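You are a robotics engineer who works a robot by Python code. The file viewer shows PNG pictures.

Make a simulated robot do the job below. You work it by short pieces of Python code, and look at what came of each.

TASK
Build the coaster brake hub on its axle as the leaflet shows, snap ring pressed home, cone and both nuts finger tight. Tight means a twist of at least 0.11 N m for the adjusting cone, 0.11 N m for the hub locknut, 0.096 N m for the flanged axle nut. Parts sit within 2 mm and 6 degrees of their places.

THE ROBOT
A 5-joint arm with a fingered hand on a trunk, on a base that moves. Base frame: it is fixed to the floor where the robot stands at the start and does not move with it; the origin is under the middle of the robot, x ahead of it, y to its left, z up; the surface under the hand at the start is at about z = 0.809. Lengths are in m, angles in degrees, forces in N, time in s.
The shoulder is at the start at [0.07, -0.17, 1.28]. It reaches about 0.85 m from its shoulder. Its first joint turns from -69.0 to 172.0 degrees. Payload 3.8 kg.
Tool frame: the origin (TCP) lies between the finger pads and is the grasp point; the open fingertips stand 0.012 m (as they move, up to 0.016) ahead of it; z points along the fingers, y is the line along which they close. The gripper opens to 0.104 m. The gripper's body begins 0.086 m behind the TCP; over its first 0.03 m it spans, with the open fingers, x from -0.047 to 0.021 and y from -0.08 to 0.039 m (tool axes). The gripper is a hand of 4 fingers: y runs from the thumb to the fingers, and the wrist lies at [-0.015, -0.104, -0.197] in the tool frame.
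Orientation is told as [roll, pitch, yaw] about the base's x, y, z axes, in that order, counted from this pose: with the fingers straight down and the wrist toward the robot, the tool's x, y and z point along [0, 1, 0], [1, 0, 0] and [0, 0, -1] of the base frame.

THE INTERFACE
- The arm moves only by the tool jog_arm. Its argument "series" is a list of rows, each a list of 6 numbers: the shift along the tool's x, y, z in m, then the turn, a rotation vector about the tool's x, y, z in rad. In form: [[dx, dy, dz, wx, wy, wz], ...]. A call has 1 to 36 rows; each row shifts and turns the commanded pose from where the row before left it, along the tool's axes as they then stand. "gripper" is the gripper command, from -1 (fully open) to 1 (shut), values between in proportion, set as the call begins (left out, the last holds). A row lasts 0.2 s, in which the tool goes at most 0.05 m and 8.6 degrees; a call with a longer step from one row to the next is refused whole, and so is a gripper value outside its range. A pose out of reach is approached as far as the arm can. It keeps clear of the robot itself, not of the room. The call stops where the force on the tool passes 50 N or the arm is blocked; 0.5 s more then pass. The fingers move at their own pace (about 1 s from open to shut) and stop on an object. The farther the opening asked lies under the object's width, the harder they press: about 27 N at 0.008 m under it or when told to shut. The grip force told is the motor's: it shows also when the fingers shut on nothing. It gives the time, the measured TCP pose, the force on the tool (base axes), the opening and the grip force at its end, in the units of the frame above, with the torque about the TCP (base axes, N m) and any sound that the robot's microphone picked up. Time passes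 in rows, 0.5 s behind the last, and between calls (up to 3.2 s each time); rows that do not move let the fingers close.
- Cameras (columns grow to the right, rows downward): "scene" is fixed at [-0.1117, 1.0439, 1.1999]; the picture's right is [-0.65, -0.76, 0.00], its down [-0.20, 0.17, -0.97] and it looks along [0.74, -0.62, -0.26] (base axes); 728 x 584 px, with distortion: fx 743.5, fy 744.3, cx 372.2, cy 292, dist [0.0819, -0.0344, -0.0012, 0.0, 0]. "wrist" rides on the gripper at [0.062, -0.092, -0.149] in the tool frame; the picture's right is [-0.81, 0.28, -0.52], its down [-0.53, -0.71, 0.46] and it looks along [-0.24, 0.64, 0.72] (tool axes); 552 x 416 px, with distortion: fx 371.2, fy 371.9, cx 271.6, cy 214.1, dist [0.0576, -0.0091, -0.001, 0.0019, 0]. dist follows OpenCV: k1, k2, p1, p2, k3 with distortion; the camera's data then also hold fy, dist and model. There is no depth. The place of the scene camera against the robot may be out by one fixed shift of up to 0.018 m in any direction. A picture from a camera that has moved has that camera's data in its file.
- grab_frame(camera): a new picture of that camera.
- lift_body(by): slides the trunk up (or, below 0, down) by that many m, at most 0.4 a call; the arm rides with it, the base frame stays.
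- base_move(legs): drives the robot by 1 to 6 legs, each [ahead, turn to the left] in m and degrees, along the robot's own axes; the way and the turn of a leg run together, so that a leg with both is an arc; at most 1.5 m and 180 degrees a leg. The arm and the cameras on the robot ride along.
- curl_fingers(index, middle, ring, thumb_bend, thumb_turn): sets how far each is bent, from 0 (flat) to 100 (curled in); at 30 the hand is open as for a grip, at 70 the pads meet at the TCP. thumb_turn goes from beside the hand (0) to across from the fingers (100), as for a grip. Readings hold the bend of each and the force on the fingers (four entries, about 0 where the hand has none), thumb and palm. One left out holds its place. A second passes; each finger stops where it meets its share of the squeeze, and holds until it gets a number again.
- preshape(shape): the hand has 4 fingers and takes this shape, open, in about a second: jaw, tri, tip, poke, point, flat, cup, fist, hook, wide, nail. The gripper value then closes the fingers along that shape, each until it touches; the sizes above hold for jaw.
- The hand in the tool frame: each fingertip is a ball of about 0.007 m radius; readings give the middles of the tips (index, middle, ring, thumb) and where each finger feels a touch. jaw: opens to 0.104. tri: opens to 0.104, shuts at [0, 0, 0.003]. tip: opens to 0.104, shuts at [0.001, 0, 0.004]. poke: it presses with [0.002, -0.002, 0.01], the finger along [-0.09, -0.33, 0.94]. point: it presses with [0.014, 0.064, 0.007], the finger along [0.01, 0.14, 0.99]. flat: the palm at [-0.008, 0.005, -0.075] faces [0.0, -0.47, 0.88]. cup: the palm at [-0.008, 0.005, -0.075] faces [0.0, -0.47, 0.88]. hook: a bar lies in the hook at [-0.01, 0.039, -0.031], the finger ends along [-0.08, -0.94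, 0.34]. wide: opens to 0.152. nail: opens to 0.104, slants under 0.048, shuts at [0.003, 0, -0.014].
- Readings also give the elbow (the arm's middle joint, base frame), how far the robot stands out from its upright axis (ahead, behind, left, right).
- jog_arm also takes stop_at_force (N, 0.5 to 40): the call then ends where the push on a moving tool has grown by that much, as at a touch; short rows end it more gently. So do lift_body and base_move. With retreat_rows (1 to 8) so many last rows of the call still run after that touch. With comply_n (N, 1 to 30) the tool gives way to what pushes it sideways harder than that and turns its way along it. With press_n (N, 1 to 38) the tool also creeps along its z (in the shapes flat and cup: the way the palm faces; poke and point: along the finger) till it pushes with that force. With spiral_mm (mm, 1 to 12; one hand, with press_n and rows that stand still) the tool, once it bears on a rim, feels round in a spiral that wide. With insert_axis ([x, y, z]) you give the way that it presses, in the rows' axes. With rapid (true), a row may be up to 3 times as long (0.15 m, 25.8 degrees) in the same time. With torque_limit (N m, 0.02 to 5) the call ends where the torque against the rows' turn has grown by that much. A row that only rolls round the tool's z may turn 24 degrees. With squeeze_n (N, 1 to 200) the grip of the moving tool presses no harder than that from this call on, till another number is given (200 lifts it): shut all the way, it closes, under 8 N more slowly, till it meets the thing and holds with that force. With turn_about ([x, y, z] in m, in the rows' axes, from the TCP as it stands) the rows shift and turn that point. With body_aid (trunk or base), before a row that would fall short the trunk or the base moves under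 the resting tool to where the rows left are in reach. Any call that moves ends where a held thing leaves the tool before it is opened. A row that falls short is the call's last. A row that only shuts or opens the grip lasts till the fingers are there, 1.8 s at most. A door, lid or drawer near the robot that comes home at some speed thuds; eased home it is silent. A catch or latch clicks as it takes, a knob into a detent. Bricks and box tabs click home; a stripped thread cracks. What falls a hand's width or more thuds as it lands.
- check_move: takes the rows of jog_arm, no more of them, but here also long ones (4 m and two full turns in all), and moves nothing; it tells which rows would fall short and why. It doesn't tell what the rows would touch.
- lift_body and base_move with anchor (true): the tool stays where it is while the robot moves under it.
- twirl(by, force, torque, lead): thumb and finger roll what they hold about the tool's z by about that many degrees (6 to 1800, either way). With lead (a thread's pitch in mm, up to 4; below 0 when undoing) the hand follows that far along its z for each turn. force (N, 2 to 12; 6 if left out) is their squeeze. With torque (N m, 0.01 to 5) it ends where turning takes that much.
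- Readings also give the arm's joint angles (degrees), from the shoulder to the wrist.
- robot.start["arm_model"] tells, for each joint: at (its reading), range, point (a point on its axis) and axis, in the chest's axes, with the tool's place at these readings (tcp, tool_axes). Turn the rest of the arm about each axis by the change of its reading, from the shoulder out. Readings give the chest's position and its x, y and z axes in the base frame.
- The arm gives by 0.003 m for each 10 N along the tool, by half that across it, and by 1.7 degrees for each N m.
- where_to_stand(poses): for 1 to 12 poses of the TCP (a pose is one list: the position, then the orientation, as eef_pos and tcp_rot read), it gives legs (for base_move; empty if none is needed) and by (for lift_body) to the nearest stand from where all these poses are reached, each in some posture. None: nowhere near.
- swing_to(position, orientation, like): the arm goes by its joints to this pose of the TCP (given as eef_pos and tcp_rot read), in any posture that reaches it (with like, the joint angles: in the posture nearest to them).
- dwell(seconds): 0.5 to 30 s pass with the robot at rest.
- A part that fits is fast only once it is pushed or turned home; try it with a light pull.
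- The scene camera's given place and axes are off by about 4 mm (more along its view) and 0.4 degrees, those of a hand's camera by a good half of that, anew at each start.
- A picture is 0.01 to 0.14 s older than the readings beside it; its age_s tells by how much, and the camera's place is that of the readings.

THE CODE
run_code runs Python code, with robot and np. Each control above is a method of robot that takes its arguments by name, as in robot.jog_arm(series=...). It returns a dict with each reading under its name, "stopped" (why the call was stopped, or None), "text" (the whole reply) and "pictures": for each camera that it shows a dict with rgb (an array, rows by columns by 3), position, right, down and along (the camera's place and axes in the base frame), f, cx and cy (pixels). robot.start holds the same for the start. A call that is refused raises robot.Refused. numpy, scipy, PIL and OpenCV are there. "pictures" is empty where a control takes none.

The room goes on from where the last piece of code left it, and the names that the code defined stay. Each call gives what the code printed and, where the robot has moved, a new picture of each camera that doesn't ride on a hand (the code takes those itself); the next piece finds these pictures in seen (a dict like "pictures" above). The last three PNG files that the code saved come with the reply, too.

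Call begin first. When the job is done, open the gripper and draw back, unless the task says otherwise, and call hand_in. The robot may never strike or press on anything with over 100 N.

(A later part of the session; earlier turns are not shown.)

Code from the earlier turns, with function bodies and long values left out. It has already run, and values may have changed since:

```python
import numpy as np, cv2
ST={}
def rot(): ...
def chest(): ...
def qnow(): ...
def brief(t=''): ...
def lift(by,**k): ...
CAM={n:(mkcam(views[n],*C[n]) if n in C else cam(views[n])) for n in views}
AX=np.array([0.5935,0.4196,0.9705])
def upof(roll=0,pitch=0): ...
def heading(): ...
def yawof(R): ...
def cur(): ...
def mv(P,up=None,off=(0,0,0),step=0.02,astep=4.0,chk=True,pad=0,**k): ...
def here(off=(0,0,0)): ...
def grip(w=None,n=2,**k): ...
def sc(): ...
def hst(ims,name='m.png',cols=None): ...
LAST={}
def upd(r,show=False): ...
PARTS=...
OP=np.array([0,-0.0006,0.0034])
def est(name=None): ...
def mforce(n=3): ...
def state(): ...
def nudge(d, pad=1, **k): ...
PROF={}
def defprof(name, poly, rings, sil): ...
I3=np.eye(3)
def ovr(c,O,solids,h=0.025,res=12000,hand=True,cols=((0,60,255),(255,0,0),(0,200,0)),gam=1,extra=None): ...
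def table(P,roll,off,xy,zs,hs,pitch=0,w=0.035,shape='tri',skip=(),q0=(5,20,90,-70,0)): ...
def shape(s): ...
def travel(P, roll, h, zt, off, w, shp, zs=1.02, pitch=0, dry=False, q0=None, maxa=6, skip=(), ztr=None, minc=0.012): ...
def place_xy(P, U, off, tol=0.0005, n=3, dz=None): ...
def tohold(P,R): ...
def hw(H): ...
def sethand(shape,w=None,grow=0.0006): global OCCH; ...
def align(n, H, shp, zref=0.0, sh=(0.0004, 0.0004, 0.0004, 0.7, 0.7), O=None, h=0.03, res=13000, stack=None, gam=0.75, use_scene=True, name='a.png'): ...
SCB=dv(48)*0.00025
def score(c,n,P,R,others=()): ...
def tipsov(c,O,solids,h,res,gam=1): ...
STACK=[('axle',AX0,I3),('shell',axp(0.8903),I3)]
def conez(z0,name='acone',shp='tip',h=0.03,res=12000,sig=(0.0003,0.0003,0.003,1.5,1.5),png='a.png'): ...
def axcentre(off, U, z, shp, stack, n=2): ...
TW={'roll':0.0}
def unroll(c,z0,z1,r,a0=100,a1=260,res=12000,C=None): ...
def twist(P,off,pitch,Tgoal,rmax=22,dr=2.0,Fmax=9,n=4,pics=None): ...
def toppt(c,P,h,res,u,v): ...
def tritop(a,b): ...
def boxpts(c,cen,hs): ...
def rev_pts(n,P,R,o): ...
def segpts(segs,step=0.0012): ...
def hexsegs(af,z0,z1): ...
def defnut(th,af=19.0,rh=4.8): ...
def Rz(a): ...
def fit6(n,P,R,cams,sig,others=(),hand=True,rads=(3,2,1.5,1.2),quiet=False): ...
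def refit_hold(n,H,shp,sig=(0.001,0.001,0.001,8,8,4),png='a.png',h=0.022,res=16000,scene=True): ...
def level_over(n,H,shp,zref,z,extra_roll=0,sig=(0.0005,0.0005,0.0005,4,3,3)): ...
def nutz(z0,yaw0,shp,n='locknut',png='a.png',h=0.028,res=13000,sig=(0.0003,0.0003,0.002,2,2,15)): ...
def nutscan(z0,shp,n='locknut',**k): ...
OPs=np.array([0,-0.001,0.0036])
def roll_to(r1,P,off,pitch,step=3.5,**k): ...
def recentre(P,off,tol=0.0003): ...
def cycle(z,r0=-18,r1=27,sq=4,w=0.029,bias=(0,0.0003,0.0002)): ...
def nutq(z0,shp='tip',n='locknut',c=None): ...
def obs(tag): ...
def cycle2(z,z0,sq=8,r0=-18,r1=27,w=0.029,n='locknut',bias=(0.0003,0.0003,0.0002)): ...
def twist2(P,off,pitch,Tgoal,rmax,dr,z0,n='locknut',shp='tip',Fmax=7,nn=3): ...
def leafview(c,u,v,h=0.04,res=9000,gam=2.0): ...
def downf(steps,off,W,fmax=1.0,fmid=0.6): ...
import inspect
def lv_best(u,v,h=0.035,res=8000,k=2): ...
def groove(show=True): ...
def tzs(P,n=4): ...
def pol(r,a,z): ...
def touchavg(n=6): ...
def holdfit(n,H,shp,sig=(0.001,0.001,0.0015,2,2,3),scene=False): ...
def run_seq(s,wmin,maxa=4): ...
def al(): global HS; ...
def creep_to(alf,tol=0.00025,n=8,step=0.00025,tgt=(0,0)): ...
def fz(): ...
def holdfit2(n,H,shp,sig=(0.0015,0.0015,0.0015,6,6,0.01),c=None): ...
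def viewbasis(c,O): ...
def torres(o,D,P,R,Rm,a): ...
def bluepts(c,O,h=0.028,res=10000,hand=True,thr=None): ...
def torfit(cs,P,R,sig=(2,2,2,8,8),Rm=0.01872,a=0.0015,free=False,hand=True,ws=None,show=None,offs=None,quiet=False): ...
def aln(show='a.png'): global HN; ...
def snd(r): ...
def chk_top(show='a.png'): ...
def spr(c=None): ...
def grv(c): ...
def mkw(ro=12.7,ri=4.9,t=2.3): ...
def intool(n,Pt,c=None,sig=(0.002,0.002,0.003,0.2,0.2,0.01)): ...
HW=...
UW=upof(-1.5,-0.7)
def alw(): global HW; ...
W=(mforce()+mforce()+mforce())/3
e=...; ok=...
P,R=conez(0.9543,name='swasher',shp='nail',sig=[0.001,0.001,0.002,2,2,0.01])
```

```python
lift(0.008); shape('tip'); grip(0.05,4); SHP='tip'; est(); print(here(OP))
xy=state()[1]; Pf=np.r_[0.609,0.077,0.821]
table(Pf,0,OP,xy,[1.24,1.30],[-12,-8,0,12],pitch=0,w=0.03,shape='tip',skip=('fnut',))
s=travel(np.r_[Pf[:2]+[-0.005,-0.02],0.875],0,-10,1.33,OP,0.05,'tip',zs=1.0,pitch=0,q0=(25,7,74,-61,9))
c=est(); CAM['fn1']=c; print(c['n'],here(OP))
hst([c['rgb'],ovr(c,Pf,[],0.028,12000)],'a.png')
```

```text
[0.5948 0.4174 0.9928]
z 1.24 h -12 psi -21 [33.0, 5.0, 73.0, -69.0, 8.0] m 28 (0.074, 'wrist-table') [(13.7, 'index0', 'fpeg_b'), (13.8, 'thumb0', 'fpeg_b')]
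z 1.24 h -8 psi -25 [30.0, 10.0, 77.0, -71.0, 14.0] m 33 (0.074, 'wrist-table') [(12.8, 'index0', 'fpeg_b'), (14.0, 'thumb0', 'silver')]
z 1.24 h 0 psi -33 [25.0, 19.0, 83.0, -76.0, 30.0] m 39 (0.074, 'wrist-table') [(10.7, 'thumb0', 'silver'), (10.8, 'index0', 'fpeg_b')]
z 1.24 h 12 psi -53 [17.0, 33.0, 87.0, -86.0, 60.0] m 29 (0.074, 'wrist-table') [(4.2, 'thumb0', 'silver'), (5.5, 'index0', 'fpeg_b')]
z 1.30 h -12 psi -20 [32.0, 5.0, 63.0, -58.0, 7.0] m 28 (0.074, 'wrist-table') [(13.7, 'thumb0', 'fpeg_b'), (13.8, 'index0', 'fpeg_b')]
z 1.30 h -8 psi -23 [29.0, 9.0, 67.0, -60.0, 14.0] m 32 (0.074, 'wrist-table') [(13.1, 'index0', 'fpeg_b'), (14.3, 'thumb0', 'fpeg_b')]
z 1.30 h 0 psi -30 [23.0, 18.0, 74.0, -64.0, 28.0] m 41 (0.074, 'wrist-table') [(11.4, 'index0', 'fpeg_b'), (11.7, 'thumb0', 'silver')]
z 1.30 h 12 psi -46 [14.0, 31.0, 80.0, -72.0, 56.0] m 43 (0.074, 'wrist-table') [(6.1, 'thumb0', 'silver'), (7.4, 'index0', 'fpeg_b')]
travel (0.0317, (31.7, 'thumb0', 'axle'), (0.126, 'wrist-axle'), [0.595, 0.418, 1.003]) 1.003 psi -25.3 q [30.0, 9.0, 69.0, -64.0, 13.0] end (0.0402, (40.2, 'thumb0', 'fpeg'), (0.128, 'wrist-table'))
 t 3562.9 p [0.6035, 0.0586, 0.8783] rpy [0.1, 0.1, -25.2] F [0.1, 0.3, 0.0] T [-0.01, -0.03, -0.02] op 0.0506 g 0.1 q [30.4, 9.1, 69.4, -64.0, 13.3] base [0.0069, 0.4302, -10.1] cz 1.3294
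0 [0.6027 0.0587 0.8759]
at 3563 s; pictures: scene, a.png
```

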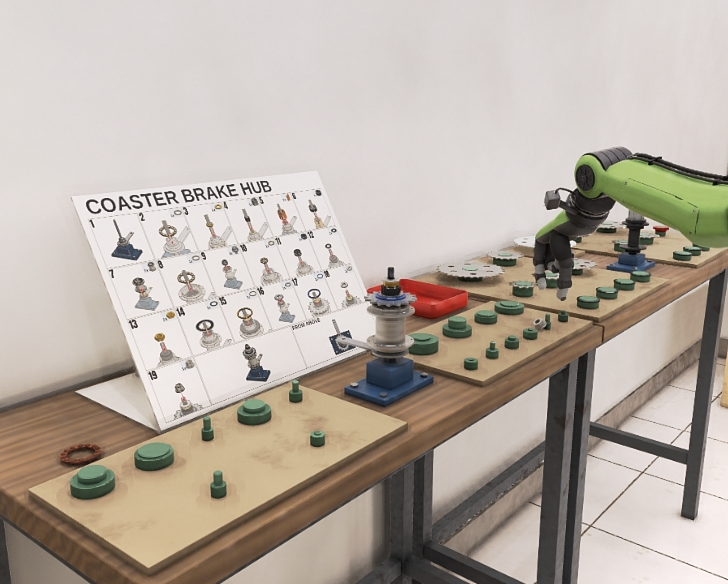

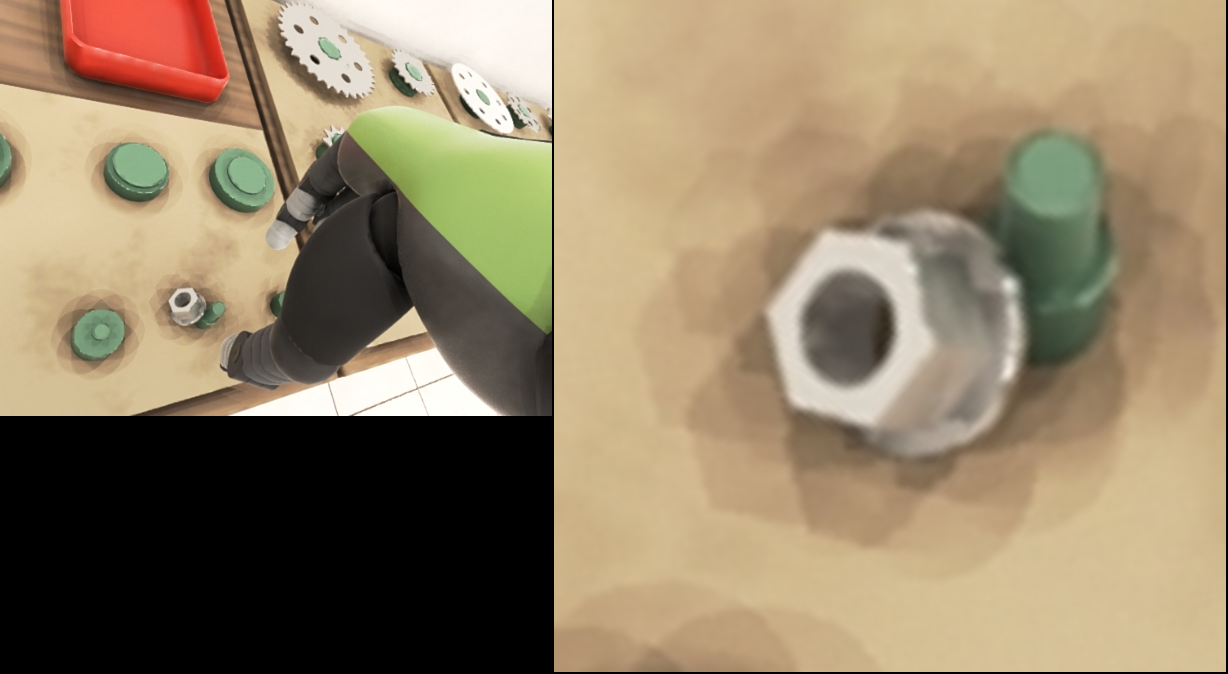

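```python
def mkf(af=15.0,hh=10.5,ht=12.3,rf=10.2):
    defprof('fnut',[(4.7,-ht),(rf,-ht),(rf,-hh-0.3),(af/2-0.1,-hh+0.3),(af/2-0.1,0),(4.7,0)],[(4.8,0),(rf-0.05,-hh-0.35),(rf-0.05,-ht+0.1)],[])
    PROF['fnut']['extra']=segpts(hexsegs(af*1e-3,-(hh-0.3)*1e-3,0.0),0.001)
mkf()
def Rlean(tilt,az,yaw): return Rz(az)@cv2.Rodrigues(np.radians([0,tilt,0.0]))[0]@Rz(yaw)
def fitnut(c,P0,tilts=(35,42,49),azs=(65,75,85),yaws=(30,),hand=False,sig=(0.002,0.002,0.001,6,6,10)):
    out=[]
    for ti in tilts:
        for az in azs:
            for yw in yaws:
                try:
                    P2,R2=fit6('fnut',P0,Rlean(ti,az,yw),[c],list(sig),hand=hand,quiet=True,rads=(5,3,2,1.5,1.2)); out.append((score(c,'fnut',P2,R2),P2,R2))
                except Exception as e: pass
    out.sort(key=lambda o:-o[0]); s0,P2,R2=out[0]; a=R2[:,2]
    ti=np.degrees(np.arccos(a[2])); az=np.degrees(np.arctan2(a[1],a[0])); M=Rlean(ti,az,0).T@R2
    print('%.2f'%s0,np.round(P2,4),'tilt %.1f az %.1f yaw %.1f'%(ti,az,np.degrees(np.arctan2(M[1,0],M[0,0]))%60)); return P2,R2
sethand('tip'); ims=[]
for n in ('fn1','r6','s6','s7','c0'):
    P2,R2=fitnut(CAM[n],np.r_[0.6103,0.0804,0.8265]); ims.append(ovr(CAM[n],P2-R2[:,2]*0.006,[('fnut',P2,R2)],0.018,16000))
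hst(ims,'a.png',cols=3)
```

```text
0.55 [0.6108 0.0802 0.8254] tilt 39.9 az 68.3 yaw 42.5
0.60 [0.6111 0.0793 0.8262] tilt 40.2 az 70.9 yaw 39.9
0.49 [0.6112 0.0798 0.8249] tilt 39.4 az 72.4 yaw 38.5
0.50 [0.6104 0.0797 0.8248] tilt 39.6 az 69.1 yaw 41.7
0.55 [0.6109 0.0798 0.8251] tilt 39.9 az 71.0 yaw 37.7
at 3563 s; pictures: a.png
```

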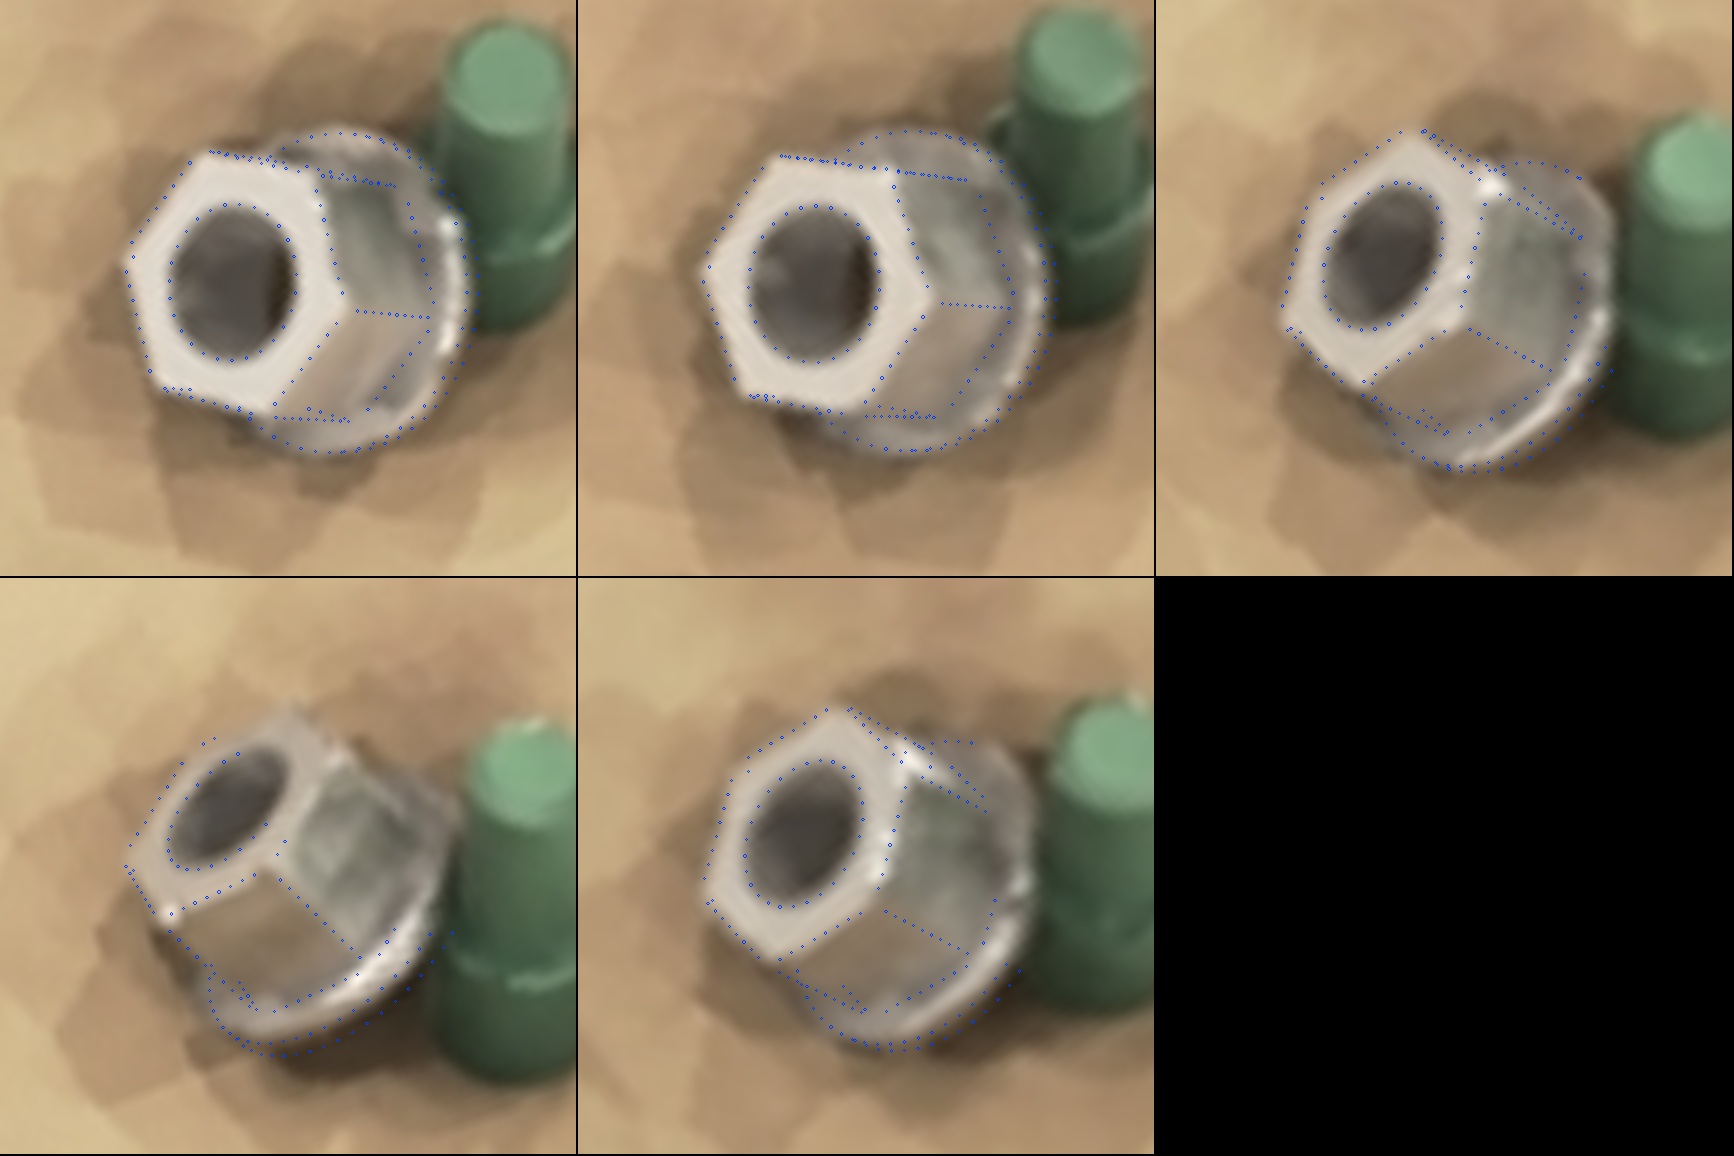

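```python
mkf(15.0,10.2,11.8,10.2)
Pt,Rn=fitnut(CAM['fn1'],np.r_[0.6108,0.0801,0.8253],tilts=(40,),azs=(70,),yaws=(40,))
Pp=Pt-Rn[:,2]*0.0042; print(Pp)
xy=state()[1]
for roll in (-10,-18,-25):
    print(roll); table(Pp,roll,OPs,xy,[1.30],[-10,0,6,12],pitch=2,w=0.03,shape='tip',skip=('fnut',),q0=(20,20,75,-65,10))
for roll in (0,10,20):
    print(roll); table(np.r_[0.645,0.085,0.817],roll,OPs,xy,[1.30],[0,12],pitch=0,w=0.016,shape='tip',skip=('fnut',),q0=(20,20,75,-65,40))
```

```text
0.58 [0.611  0.08   0.8249] tilt 40.1 az 68.1 yaw 42.7
[0.61   0.0775 0.8217]
-10
z 1.30 h -10 psi -7 [32.0, 6.0, 63.0, -59.0, -8.0] m 29 (0.078, 'wrist-table') [(10.1, 'thumb0', 'fpeg_b'), (12.1, 'thumb0', 'fpeg')]
z 1.30 h 0 psi -15 [25.0, 17.0, 71.0, -64.0, 9.0] m 40 (0.078, 'wrist-table') [(12.2, 'thumb0', 'fpeg_b'), (14.2, 'thumb0', 'fpeg')]
z 1.30 h 6 psi -22 [21.0, 23.0, 75.0, -68.0, 22.0] m 46 (0.078, 'wrist-table') [(13.6, 'thumb0', 'silver'), (13.7, 'thumb0', 'fpeg_b')]
z 1.30 h 12 psi -31 [17.0, 30.0, 77.0, -72.0, 36.0] m 43 (0.078, 'wrist-table') [(10.2, 'thumb0', 'silver'), (12.5, 'index0', 'fpeg_b')]
-18
z 1.30 h -10 psi 5 [30.0, 5.0, 65.0, -57.0, -22.0] m 28 (0.075, 'wrist-table') [(7.1, 'thumb0', 'fpeg_b'), (9.1, 'thumb0', 'fpeg')]
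z 1.30 h 0 psi -2 [24.0, 16.0, 73.0, -61.0, -6.0] m 39 (0.075, 'wrist-table') [(9.1, 'thumb0', 'fpeg_b'), (11.1, 'thumb0', 'fpeg')]
z 1.30 h 6 psi -8 [19.0, 23.0, 76.0, -64.0, 6.0] m 46 (0.075, 'wrist-table') [(10.5, 'thumb0', 'fpeg_b'), (12.5, 'thumb0', 'fpeg')]
z 1.30 h 12 psi -15 [15.0, 29.0, 79.0, -68.0, 20.0] m 47 (0.075, 'wrist-table') [(12.2, 'thumb0', 'fpeg_b'), (14.2, 'thumb0', 'fpeg')]
-25
z 1.30 h -10 psi 13 [28.0, 5.0, 68.0, -54.0, -33.0] m 28 (0.071, 'wrist-table') [(4.8, 'thumb0', 'fpeg_b'), (6.8, 'thumb0', 'fpeg')]
z 1.30 h 0 psi 8 [21.0, 16.0, 75.0, -58.0, -17.0] m 39 (0.071, 'wrist-table') [(6.4, 'thumb0', 'fpeg_b'), (8.4, 'thumb0', 'fpeg')]
z 1.30 h 6 psi 3 [17.0, 23.0, 79.0, -60.0, -6.0] m 46 (0.071, 'wrist-table') [(7.6, 'thumb0', 'fpeg_b'), (9.6, 'thumb0', 'fpeg')]
z 1.30 h 12 psi -2 [12.0, 29.0, 81.0, -63.0, 7.0] m 52 (0.071, 'wrist-table') [(9.0, 'thumb0', 'fpeg_b'), (11.0, 'thumb0', 'fpeg')]
0
z 1.30 h 0 psi -27 [30.0, 16.0, 61.0, -58.0, 23.0] m 39 (0.071, 'wrist-table') [(17.0, 'index1', 'snap'), (17.8, 'index0', 'snap')]
z 1.30 h 12 psi -40 [21.0, 29.0, 70.0, -66.0, 48.0] m 49 (0.071, 'wrist-table') [(17.7, 'thumb1', 'silver'), (19.7, 'thumb0', 'silver')]
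10
z 1.30 h 0 psi -40 [28.0, 17.0, 64.0, -57.0, 40.0] m 40 (0.066, 'wrist-table') [(15.0, 'ring0', 'fpeg'), (15.0, 'ring1', 'fpeg')]
z 1.30 h 12 psi -53 [18.0, 29.0, 72.0, -65.0, 65.0] m 50 (0.066, 'wrist-table') [(10.9, 'ring0', 'fpeg'), (10.9, 'ring1', 'fpeg')]
20
z 1.30 h 0 psi -51 [24.0, 17.0, 67.0, -54.0, 56.0] m 40 (0.058, 'wrist-table') [(4.8, 'ring0', 'fpeg'), (4.8, 'ring1', 'fpeg')]
z 1.30 h 12 psi -60 [13.0, 30.0, 76.0, -61.0, 79.0] m 53 (0.058, 'wrist-table') [(1.9, 'ring0', 'fpeg'), (1.9, 'ring1', 'fpeg')]
at 3563 s; pictures: none, as the robot has not moved
```

```python
lift(0.02)
grip(0.032,3)
s=travel(Pp+[0,0,0.04],-18,12,1.34,OPs,0.032,'tip',zs=0.885,pitch=3.5,skip=('fnut',),q0=(15,29,79,-68,20))
print(ST['stopped'])
UF=upof(-18,3.5); place_xy(Pp+[0,0,0.04],UF,OPs)
c=est(); sethand('tip'); print(c['n'],here(OPs),yawof(rot()))
Pt,Rn=fitnut(c,Pt,tilts=(40,),azs=(69,),yaws=(41,),hand=True,sig=(0.003,0.003,0.0005,3,3,4))
hst([c['rgb'],tipsov(c,Pt,[('fnut',Pt,Rn)],0.04,8000),tipsov(sc(),Pt+[0,0,0.02],[('fnut',Pt+SCB,Rn)],0.06,5000)],'a.png')
```

```text
travel (0.0437, (43.7, 'index0', 'fpeg'), (0.14, 'wrist-table'), [0.599, 0.057, 0.888]) 0.886 psi -16.7 q [16.0, 29.0, 77.0, -70.0, 20.0] end (0.0288, (28.8, 'index0', 'fpeg'), (0.116, 'wrist-table'))
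 t 3571.3 p [0.6139, 0.0791, 0.8669] rpy [-17.8, 3.4, -16.4] F [0.5, 0.4, -0.5] T [-0.01, 0.02, 0.03] op 0.0333 g 0.1 q [16.5, 29.1, 76.9, -69.3, 19.7] base [0.0039, 0.4203, 12.3] cz 1.3431
None
0 [0.6101 0.0782 0.8641] -17.1
0.56 [0.6113 0.0805 0.8247] tilt 41.1 az 70.5 yaw 38.7
at 3574 s; pictures: scene, a.png
```

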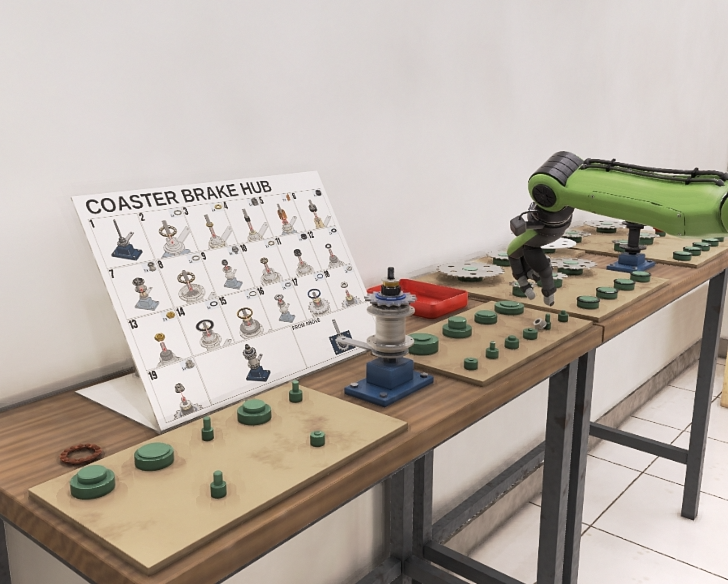

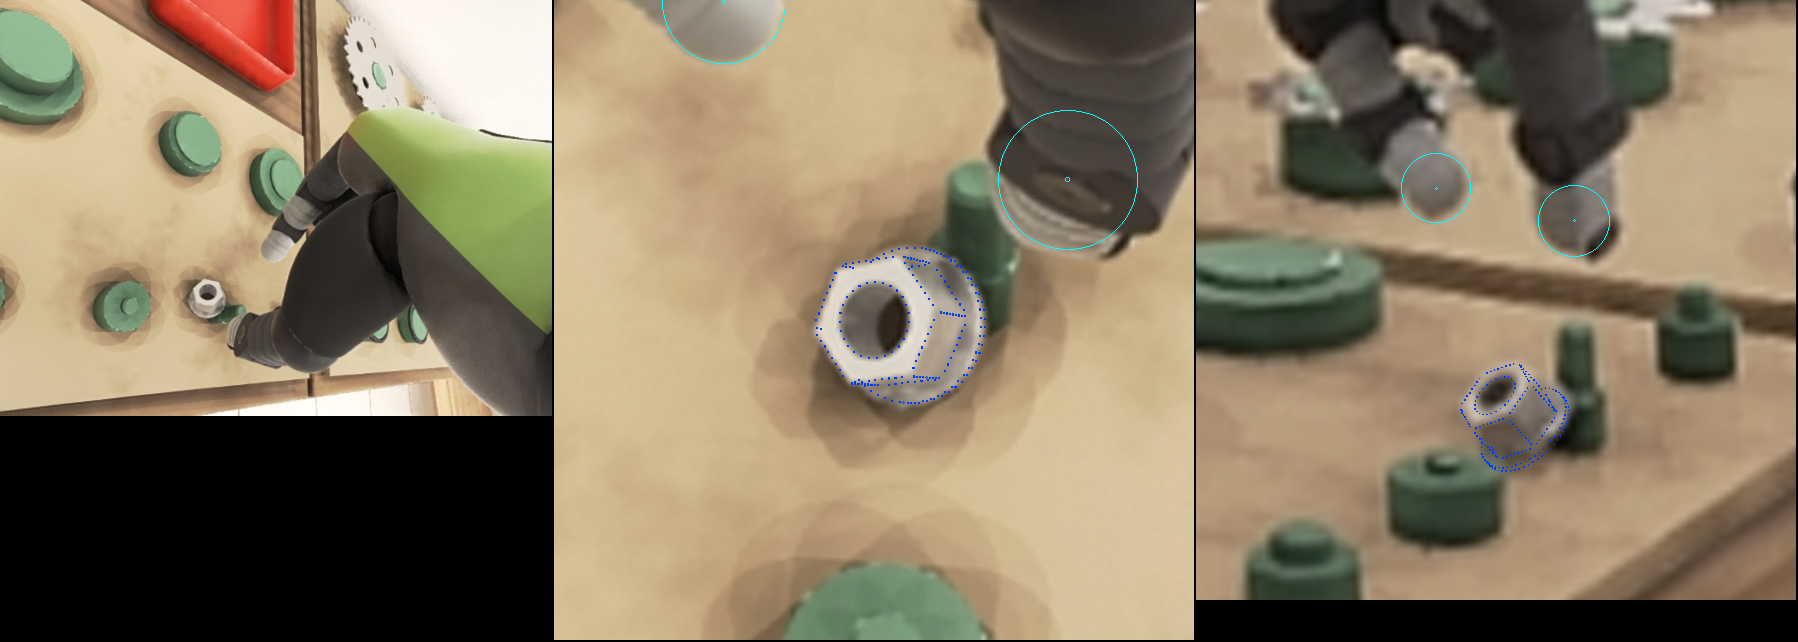

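```python
W=(mforce()+mforce())/2
ok=downf([0.02,0.012],OPs,W)
def nutrel(Pt,Rn,sz=0.0007):
    c=est(); sethand('tip'); t,Rt=cur()
    P2,R2=fit6('fnut',Pt,Rn,[c],[0.002,0.002,sz,3,3,4],quiet=True,rads=(5,3,2,1.5,1.2))
    Pp=P2-R2[:,2]*0.0042; d=Pp-here(OPs)
    print('score %.2f'%score(c,'fnut',P2,R2),'pinch target - hand (world)',np.round(d*1e3,1),'(tool)',np.round(d@Rt*1e3,1),'top',np.round(P2,4))
    return d,c,P2,R2
d,c,P2,R2=nutrel(Pt,Rn)
if np.abs(d[:2]).max()>0.0006: nudge(np.r_[d[:2],0]); d,c,P2,R2=nutrel(Pt,Rn)
hst([tipsov(c,P2,[('fnut',P2,R2)],0.035,10000),tipsov(sc(),P2,[('fnut',P2+SCB,R2)],0.035,10000)],'a.png')
```

```text
[0.6086 0.0773 0.844 ] [ 0.13 -0.24  0.02] [0.0, 0.1, 0.0, 0.0, 0.0, 0.0] 
[0.6098 0.0778 0.8311] [ 0.23 -0.12  0.12] [0.0, 0.0, 0.0, 0.0, 0.1, 0.0] 
score 0.51 pinch target - hand (world) [  0.5  -0.2 -10.2] (tool) [3.1 1.3 9.7] top [0.6115 0.0797 0.8247]
at 3580 s; pictures: scene, a.png
```

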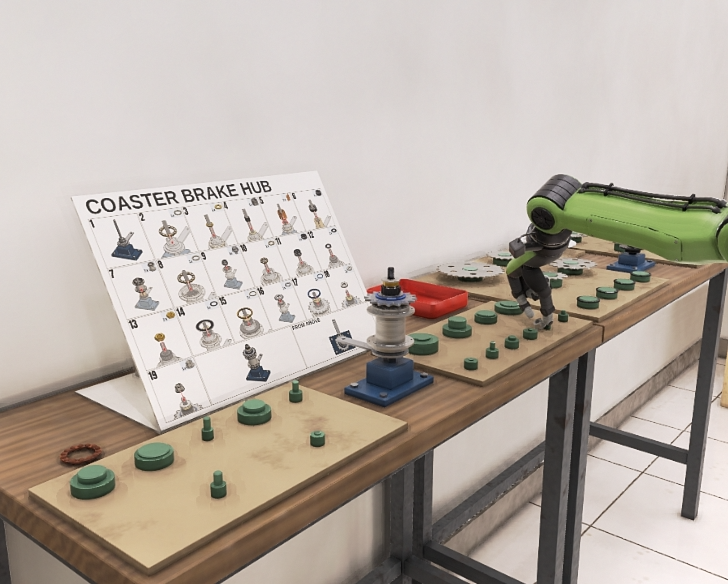

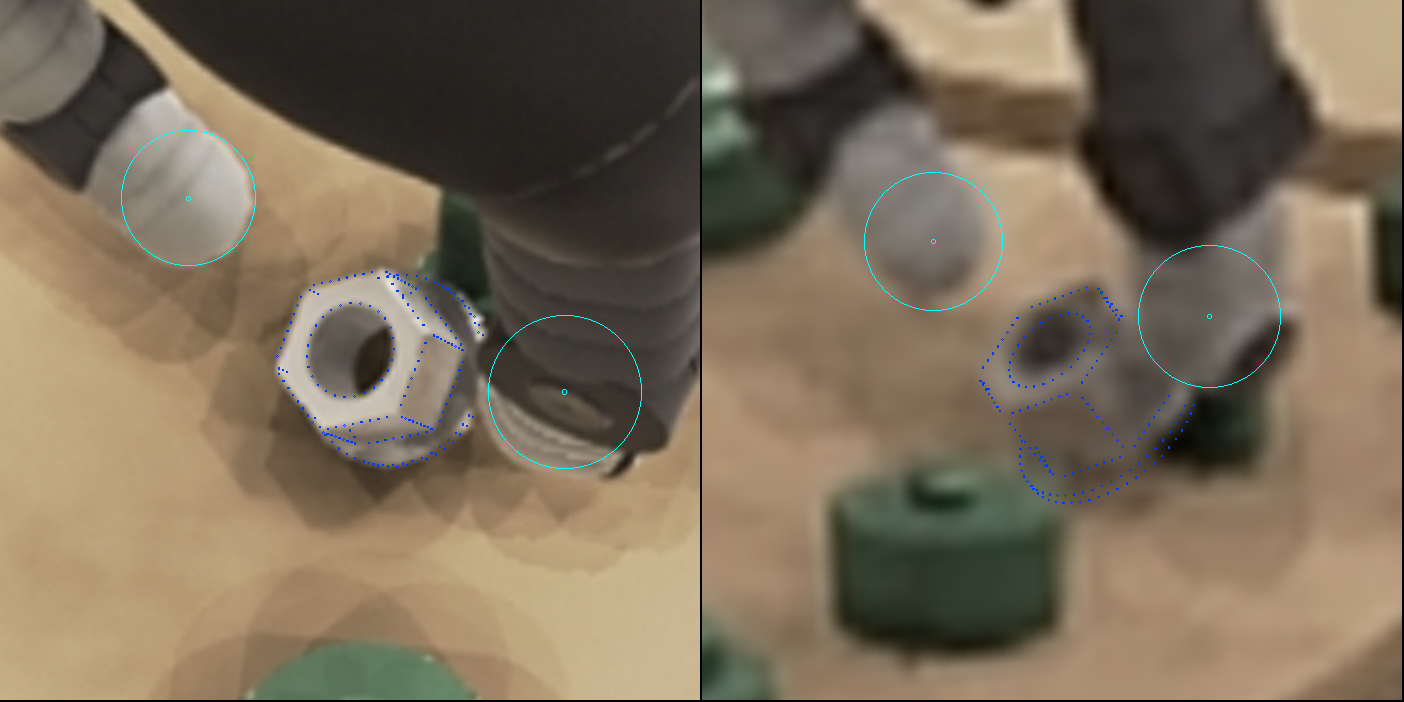

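```python
ok=downf([0.006,0.004],OPs,W)
d,c,P2,R2=nutrel(P2,R2)
if abs(d[2])>0.0007: lift(d[2]); d,c,P2,R2=nutrel(P2,R2)
if np.abs(d[:2]).max()<0.0013:
    grip(0.020,2); print(ST['finger forces'])
    grip(None,6,squeeze_n=4); print(ST['opening'],ST['finger forces'],mforce()-W)
    touchavg(3)
    d,c,P2,R2=nutrel(P2,R2)
    HF=tohold(P2,R2); print(HF[0],np.degrees(np.arcsin(HF[1][:2,2])))
hst([tipsov(c,P2,[('fnut',P2,R2)],0.035,10000),tipsov(sc(),P2,[('fnut',P2+SCB,R2)],0.035,10000)],'a.png')
```

```text
[0.6104 0.0766 0.8265] [ 0.19 -0.23  0.14] [0.1, 0.1, 0.0, 0.1, 0.0, 0.0] 
[0.6099 0.0785 0.8219] [ 0.45 -0.16 -0.16] [0.0, 0.0, 0.0, 0.1, 0.0, 0.0] 
score 0.54 pinch target - hand (world) [ 0.8 -1.3 -1.1] (tool) [-0.7  1.2  1.3] top [0.6119 0.0798 0.8245]
score 0.51 pinch target - hand (world) [ 0.7 -1.1  0.1] (tool) [-0.8  1.   0.1] top [0.6119 0.0787 0.8243]
STOPPED: stopped in row 2: the held thing left the tool; the commanded pose is now the measured one
[0.1, 0.1, 0.2, 0.0, 0.1, 0.1]
0.0067 [4.8, 0.0, 0.0, 0.0, 4.3, 0.0] [0.49  0.64  1.515]
touch [[0.0, 8.2, 6.4], [nan, nan, nan], [nan, nan, nan], [0.7, -9.1, 5.1]] tips [[0.9, 11.5, 4.5], [-7.7, -2.7, -53.6], [0.5, -13.9, 2.4]] f [4.7 0.  0.  0.  4.2 0. ] op 0.0081
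score 0.58 pinch target - hand (world) [ 1.  -1.1 -0.2] (tool) [-0.7  1.3  0.3] top [0.6118 0.0784 0.8244]
[ 0.0007  0.0001 -0.    ] [19.4451 -2.3108]
at 3590 s; pictures: scene, a.png
```

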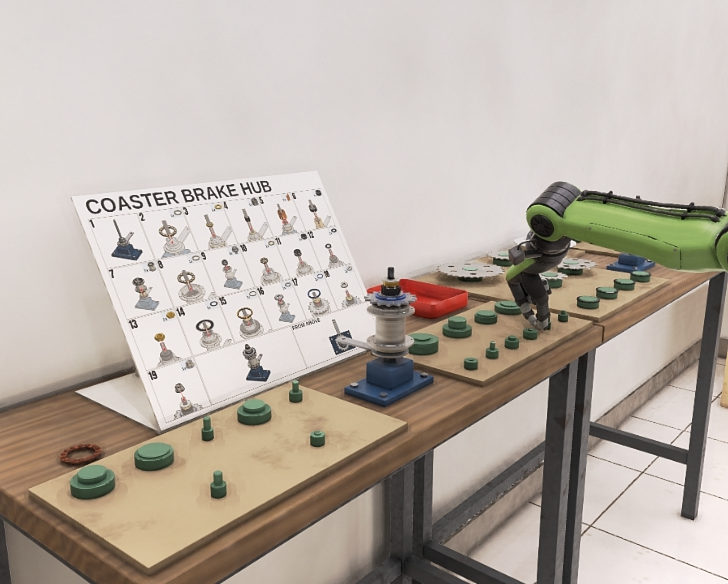

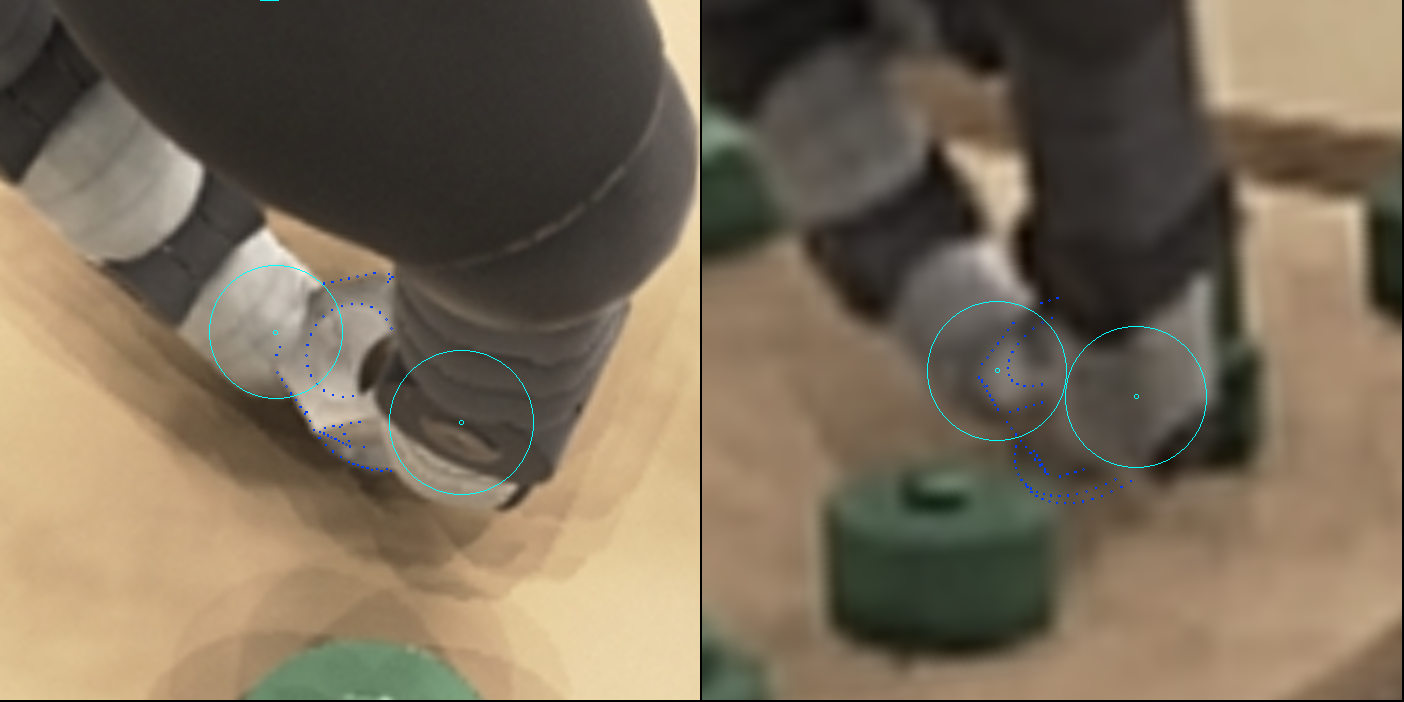

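```python
dirn=np.array([np.cos(np.radians(70)),np.sin(np.radians(70)),0])
nudge(dirn*0.002+[0,0,0.0025]); print(ST['opening'],ST['finger forces'],mforce()-W)
touchavg(2)
def nfit(H,sig=(0.001,0.001,0.001,6,6,4)):
    c=est(); sethand(SHP,grow=0.0003); P,R=hw(H); out=[]
    ay=cur()[1][:,1]
    for a in (-12,-6,0,6,12):
        Rr=cv2.Rodrigues(ay*np.radians(a))[0]; pv=P-R[:,2]*0.005
        try:
            P2,R2=fit6('fnut',pv+Rr@(P-pv),Rr@R,[c],list(sig),quiet=True); out.append((score(c,'fnut',P2,R2),P2,R2))
        except Exception as e: pass
    out.sort(key=lambda o:-o[0]); s0,P2,R2=out[0]; H2=tohold(P2,R2)
    print('score %.2f hold'%s0,np.round(H2[0]*1e3,1),'axis',np.round(np.degrees(np.arcsin(H2[1][:2,2])),1),'world tilt',np.round(np.degrees(np.arcsin(R2[:2,2])),1),np.round(P2,4))
    return H2,c,P2,R2
HF,c1,P2,R2=nfit(HF)
upd(robot.dwell(seconds=4)); touchavg(2)
HF,c,P2,R2=nfit(HF)
hst([tipsov(c1,P2,[('fnut',P2,R2)],0.025,12000),tipsov(c,P2,[('fnut',P2,R2)],0.025,12000),tipsov(sc(),P2,[('fnut',P2+SCB,R2)],0.025,12000)],'a.png')
```

```text
0.0066 [4.0, 0.0, 0.0, 0.0, 3.9, 0.0] [ 0.23  -0.07  -0.015]
touch [[0.2, 7.5, 5.1], [nan, nan, nan], [nan, nan, nan], [0.8, -9.5, 4.4]] tips [[0.9, 11.5, 4.5], [-7.7, -2.7, -53.6], [1.2, -13.5, 2.4]] f [4.  0.  0.  0.  3.9 0. ] op 0.0066
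score 0.51 hold [ 0.6 -0.1  0.3] axis [18.8 -2.6] world tilt [10.7 34.8] [0.6125 0.0793 0.8253]
touch [[-0.3, 7.8, 4.9], [nan, nan, nan], [nan, nan, nan], [0.3, -9.2, 5.2]] tips [[0.9, 11.5, 4.5], [-7.7, -2.7, -53.6], [-0.0, -14.0, 3.6]] f [4.1 0.  0.  0.  4.  0. ] op 0.0075
score 0.51 hold [ 0.7 -0.1  0.5] axis [19.1 -2.2] world tilt [11.2 35. ] [0.6125 0.0793 0.8251]
at 3597 s; pictures: scene, a.png
```

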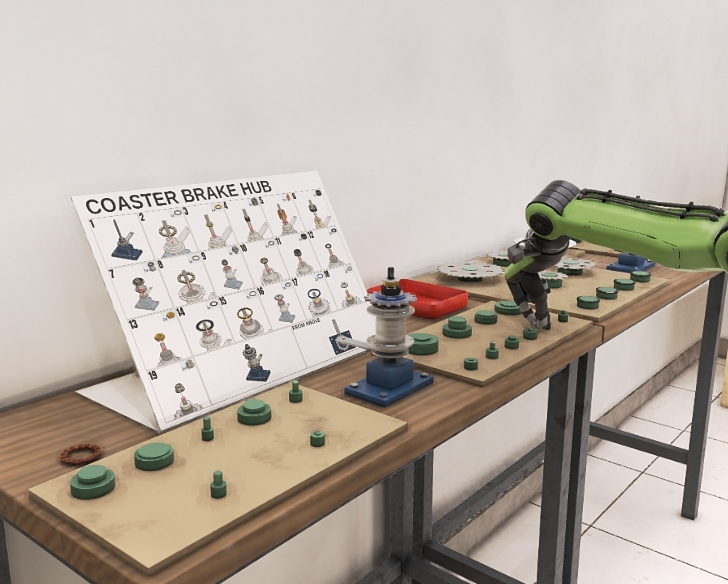

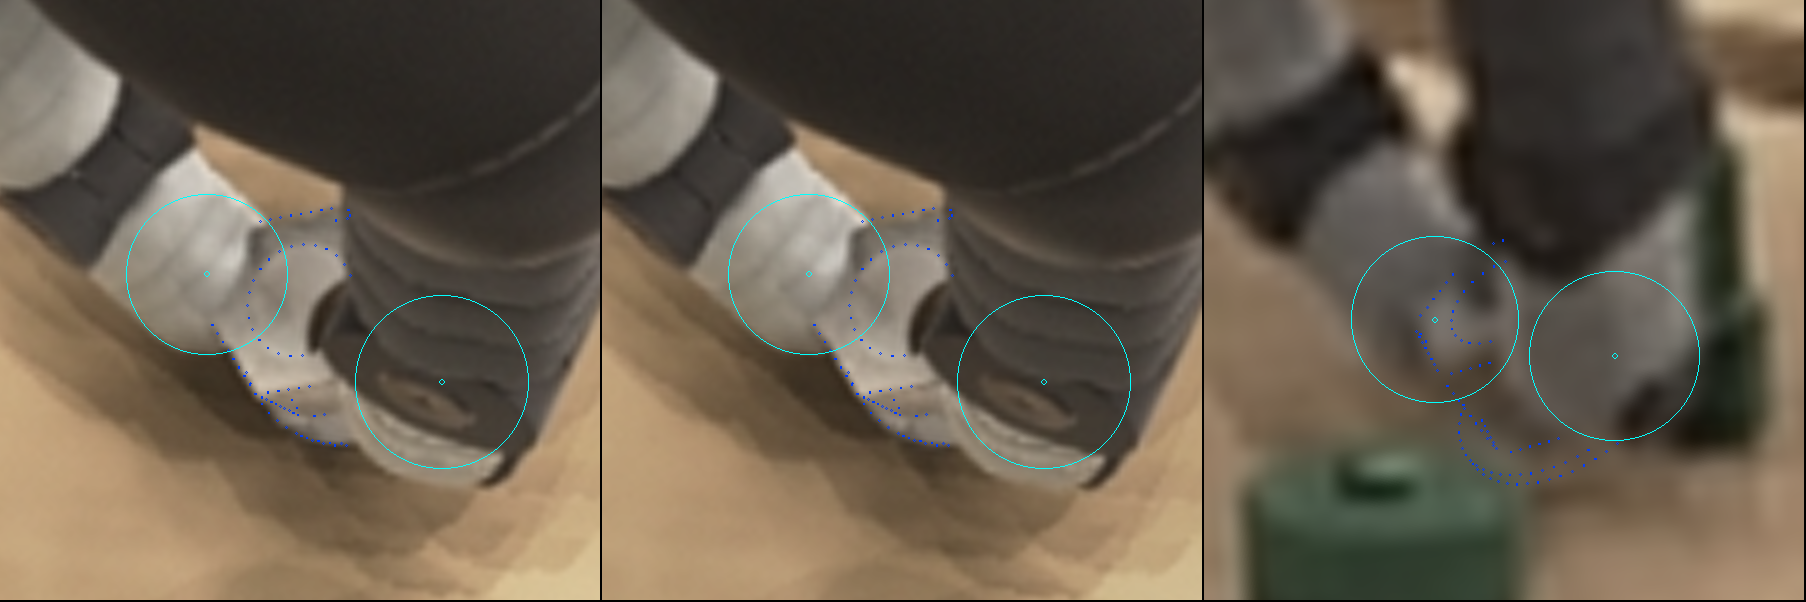

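```python
lift(0.004); lift(0.016); print(ST['opening'],ST['finger forces'])
Pq=np.r_[0.640,0.145,0.838]
for roll in (-18,0,19):
    table(Pq,roll,OPs,state()[1],[chest()[0][2]],[heading()],pitch=-1,w=0.012,shape='tip',skip=('fnut',),q0=qnow())
if ST['finger forces'][0]>2:
    est(); mv(Pq+[0,0,0.004],upof(-18,0),OPs,1,step=0.008)
    print(ST['opening'],ST['finger forces'],ST['stopped'])
    TW['roll']=-18
    roll_to(19,Pq+[0,0,0.004],OPs,-2.0,step=3); print(ST['opening'],ST['finger forces'],ST['stopped'])
    touchavg(2)
    HF,c,P2,R2=nfit(HF)
    hst([tipsov(c,P2,[('fnut',P2,R2)],0.025,14000),tipsov(sc(),P2,[('fnut',P2+SCB,R2)],0.025,14000)],'a.png')
```

```text
0.0081 [4.1, 0.0, 0.0, 0.0, 4.0, 0.0]
z 1.32 h 12 psi -0 [16.0, 23.0, 80.0, -61.0, 7.0] m 46 (0.089, 'wrist-table') [(26.1, 'thumb0', 'silver'), (29.4, 'index1', 'speg')]
z 1.32 h 12 psi -29 [17.0, 25.0, 79.0, -66.0, 40.0] m 48 (0.091, 'wrist-table') [(27.6, 'index1', 'snap'), (27.9, 'index0', 'snap')]
z 1.32 h 12 psi -49 [11.0, 26.0, 83.0, -61.0, 70.0] m 49 (0.079, 'wrist-table') [(29.2, 'index0', 'snap'), (29.3, 'index1', 'snap')]
Traceback (most recent call last):
  File "code526", line 6, in <module>
    est(); mv(Pq+[0,0,0.004],upof(-18,0),OPs,1,step=0.008)
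           ~~^^^^^^^^^^^^^^^^^^^^^^^^^^^^^^^^^^^^^^^^^^^^^
TypeError: mv() got multiple values for argument 'step'
at 3599 s; pictures: scene
```

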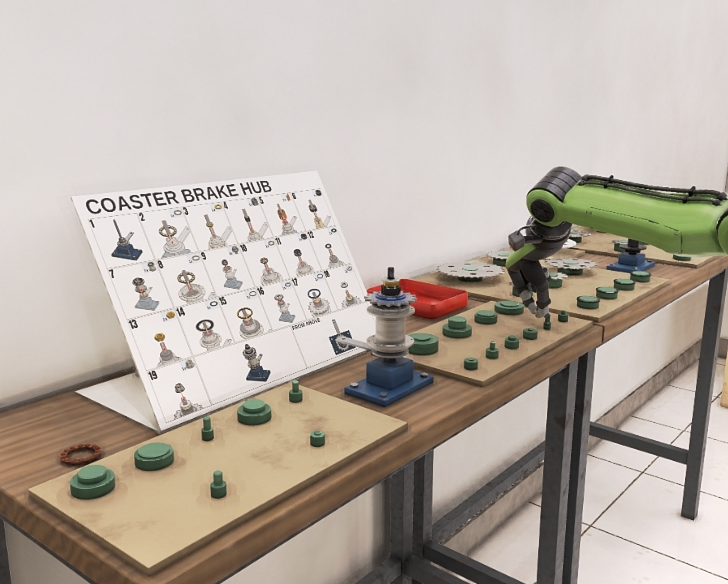

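```python
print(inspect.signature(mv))
est(); mv(Pq+[0,0,0.004],upof(-18,0),OPs,step=0.008,pad=1)
print(ST['opening'],ST['finger forces'],ST['stopped'])
TW['roll']=-18
roll_to(19,Pq+[0,0,0.004],OPs,-2.0,step=3); print(ST['opening'],ST['finger forces'],ST['stopped'])
touchavg(2)
HF,c,P2,R2=nfit(HF)
hst([tipsov(c,P2,[('fnut',P2,R2)],0.025,14000),tipsov(sc(),P2,[('fnut',P2+SCB,R2)],0.025,14000)],'a.png')
```

```text
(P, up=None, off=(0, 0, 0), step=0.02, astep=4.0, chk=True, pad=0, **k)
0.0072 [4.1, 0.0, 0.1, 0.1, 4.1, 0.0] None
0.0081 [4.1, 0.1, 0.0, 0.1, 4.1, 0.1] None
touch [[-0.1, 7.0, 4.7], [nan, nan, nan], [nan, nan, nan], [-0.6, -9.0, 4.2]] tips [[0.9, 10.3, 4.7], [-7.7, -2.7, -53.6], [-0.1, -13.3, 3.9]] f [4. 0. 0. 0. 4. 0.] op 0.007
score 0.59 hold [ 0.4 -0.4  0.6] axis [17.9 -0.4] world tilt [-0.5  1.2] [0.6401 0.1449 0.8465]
at 3606 s; pictures: scene, a.png
```

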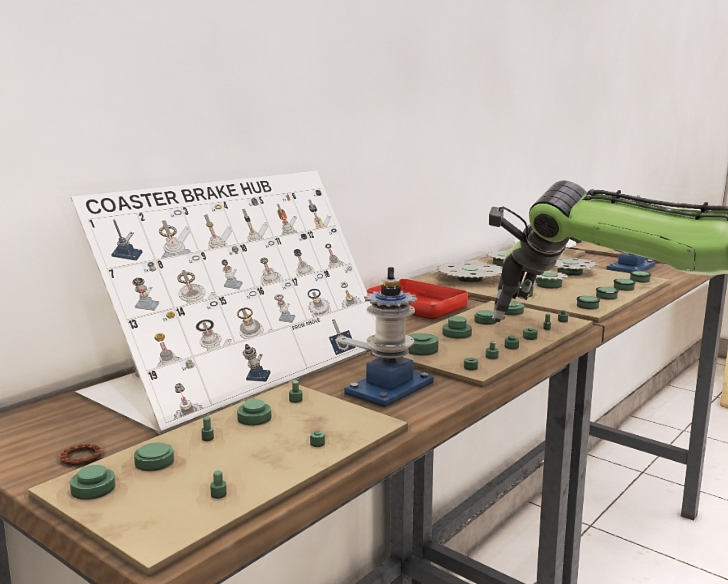

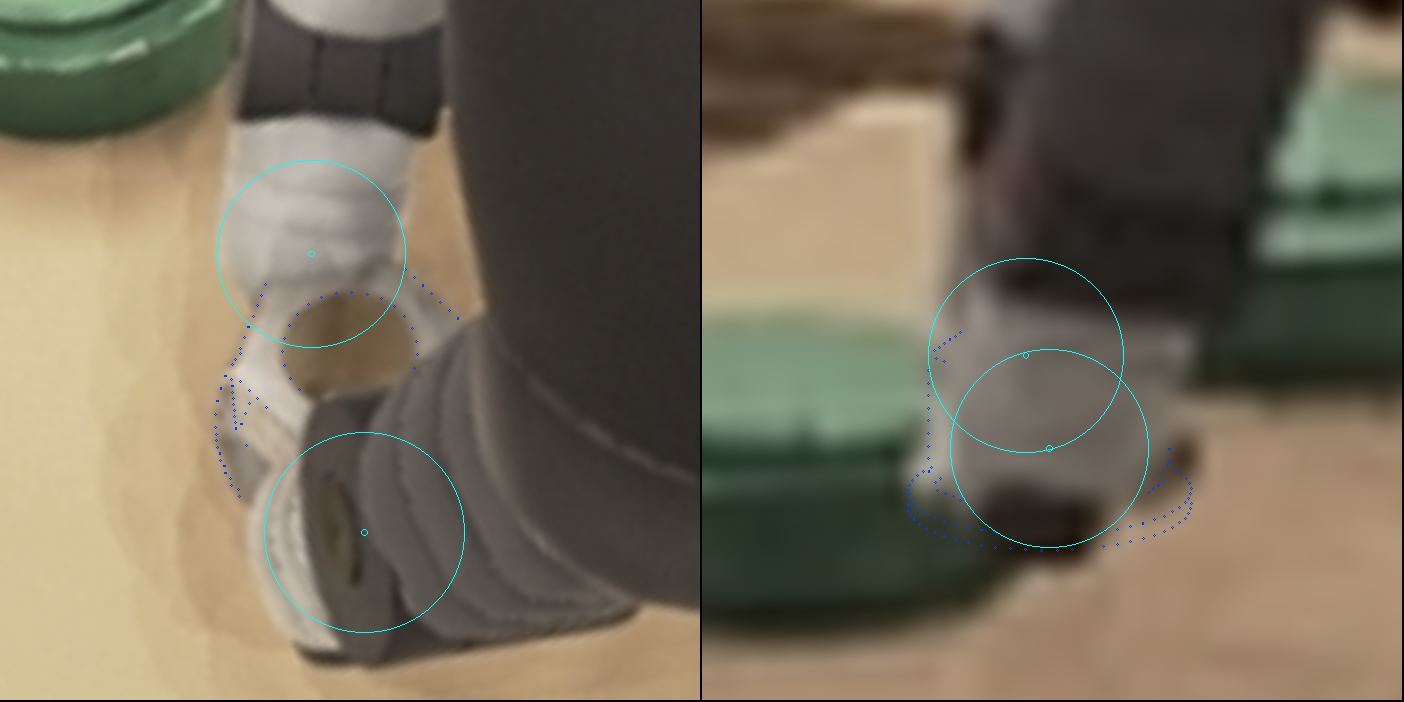

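```python
PARTS.pop('fnut',None)
OF=HF[0]-HF[1][:,2]*0.0118  # bottom centre of the nut in the tool frame
print(OF)
s=travel(np.r_[AX[:2],0.982],18.5,heading(),1.47,OF,0.008,'tip',zs=0.99,pitch=-2.0,dry=True)
for x in s: print(round(x[0],1),round(x[2],3),np.round(x[3]))
ok=run_seq(s,0.004,maxa=3); brief()
if ok:
    HF,c,P2,R2=nfit(HF); OF=HF[0]-HF[1][:,2]*0.0118; print(here(OF))
    hst([tipsov(c,P2-[0,0,0.01],[('fnut',P2,R2)]+STACK[:1],0.03,12000),tipsov(sc(),P2-[0,0,0.01],[('fnut',P2+SCB,R2)]+STACK[:1],0.03,12000)],'a.png')
```

```text
[-0.0032 -0.0003  0.0119]
travel (0.0196, (19.6, 'thumb0', 'axle'), (0.124, 'wrist-axle'), [0.597, 0.401, 0.998]) 0.987 psi -8.2 q [10.0, -1.0, 92.0, -60.0, 26.0] end (0.0136, (13.6, 'thumb0', 'axle'), (0.116, 'wrist-axle'))
12.1 1.318 [ 12.  26.  83. -63.  69.]
12.1 1.478 [ 12.  26.  83. -63.  69.]
12.1 1.478 [ 10.  -1.  92. -60.  26.]
12.1 1.478 [ 10.  -1.  92. -60.  26.]
12.1 1.47 [ 10.  -1.  92. -60.  26.]
up 0.0081 [4.2, 0.0, 0.1, 0.0, 4.1, 0.0] 
arm 0.0073 [3.9, 0.0, 0.0, 0.0, 3.9, 0.0] 
down 0.0073 [4.0, 0.0, 0.1, 0.1, 4.0, 0.1] 
 t 3613.0 p [0.5938, 0.4193, 0.9957] rpy [18.5, -2.3, -8.3] F [0.2, -0.1, -0.1] T [-0.03, -0.03, 0.02] op 0.0073 g 3.2 q [10.4, -1.2, 91.8, -59.5, 26.0] base [0.0039, 0.4203, 12.3] cz 1.4708
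score 0.57 hold [ 0.8 -0.2  0.6] axis [17.3 -1.6] world tilt [-4.  -0.6] [0.5936 0.4194 0.9956]
[0.5944 0.4195 0.9838]
at 3613 s; pictures: scene, a.png
```

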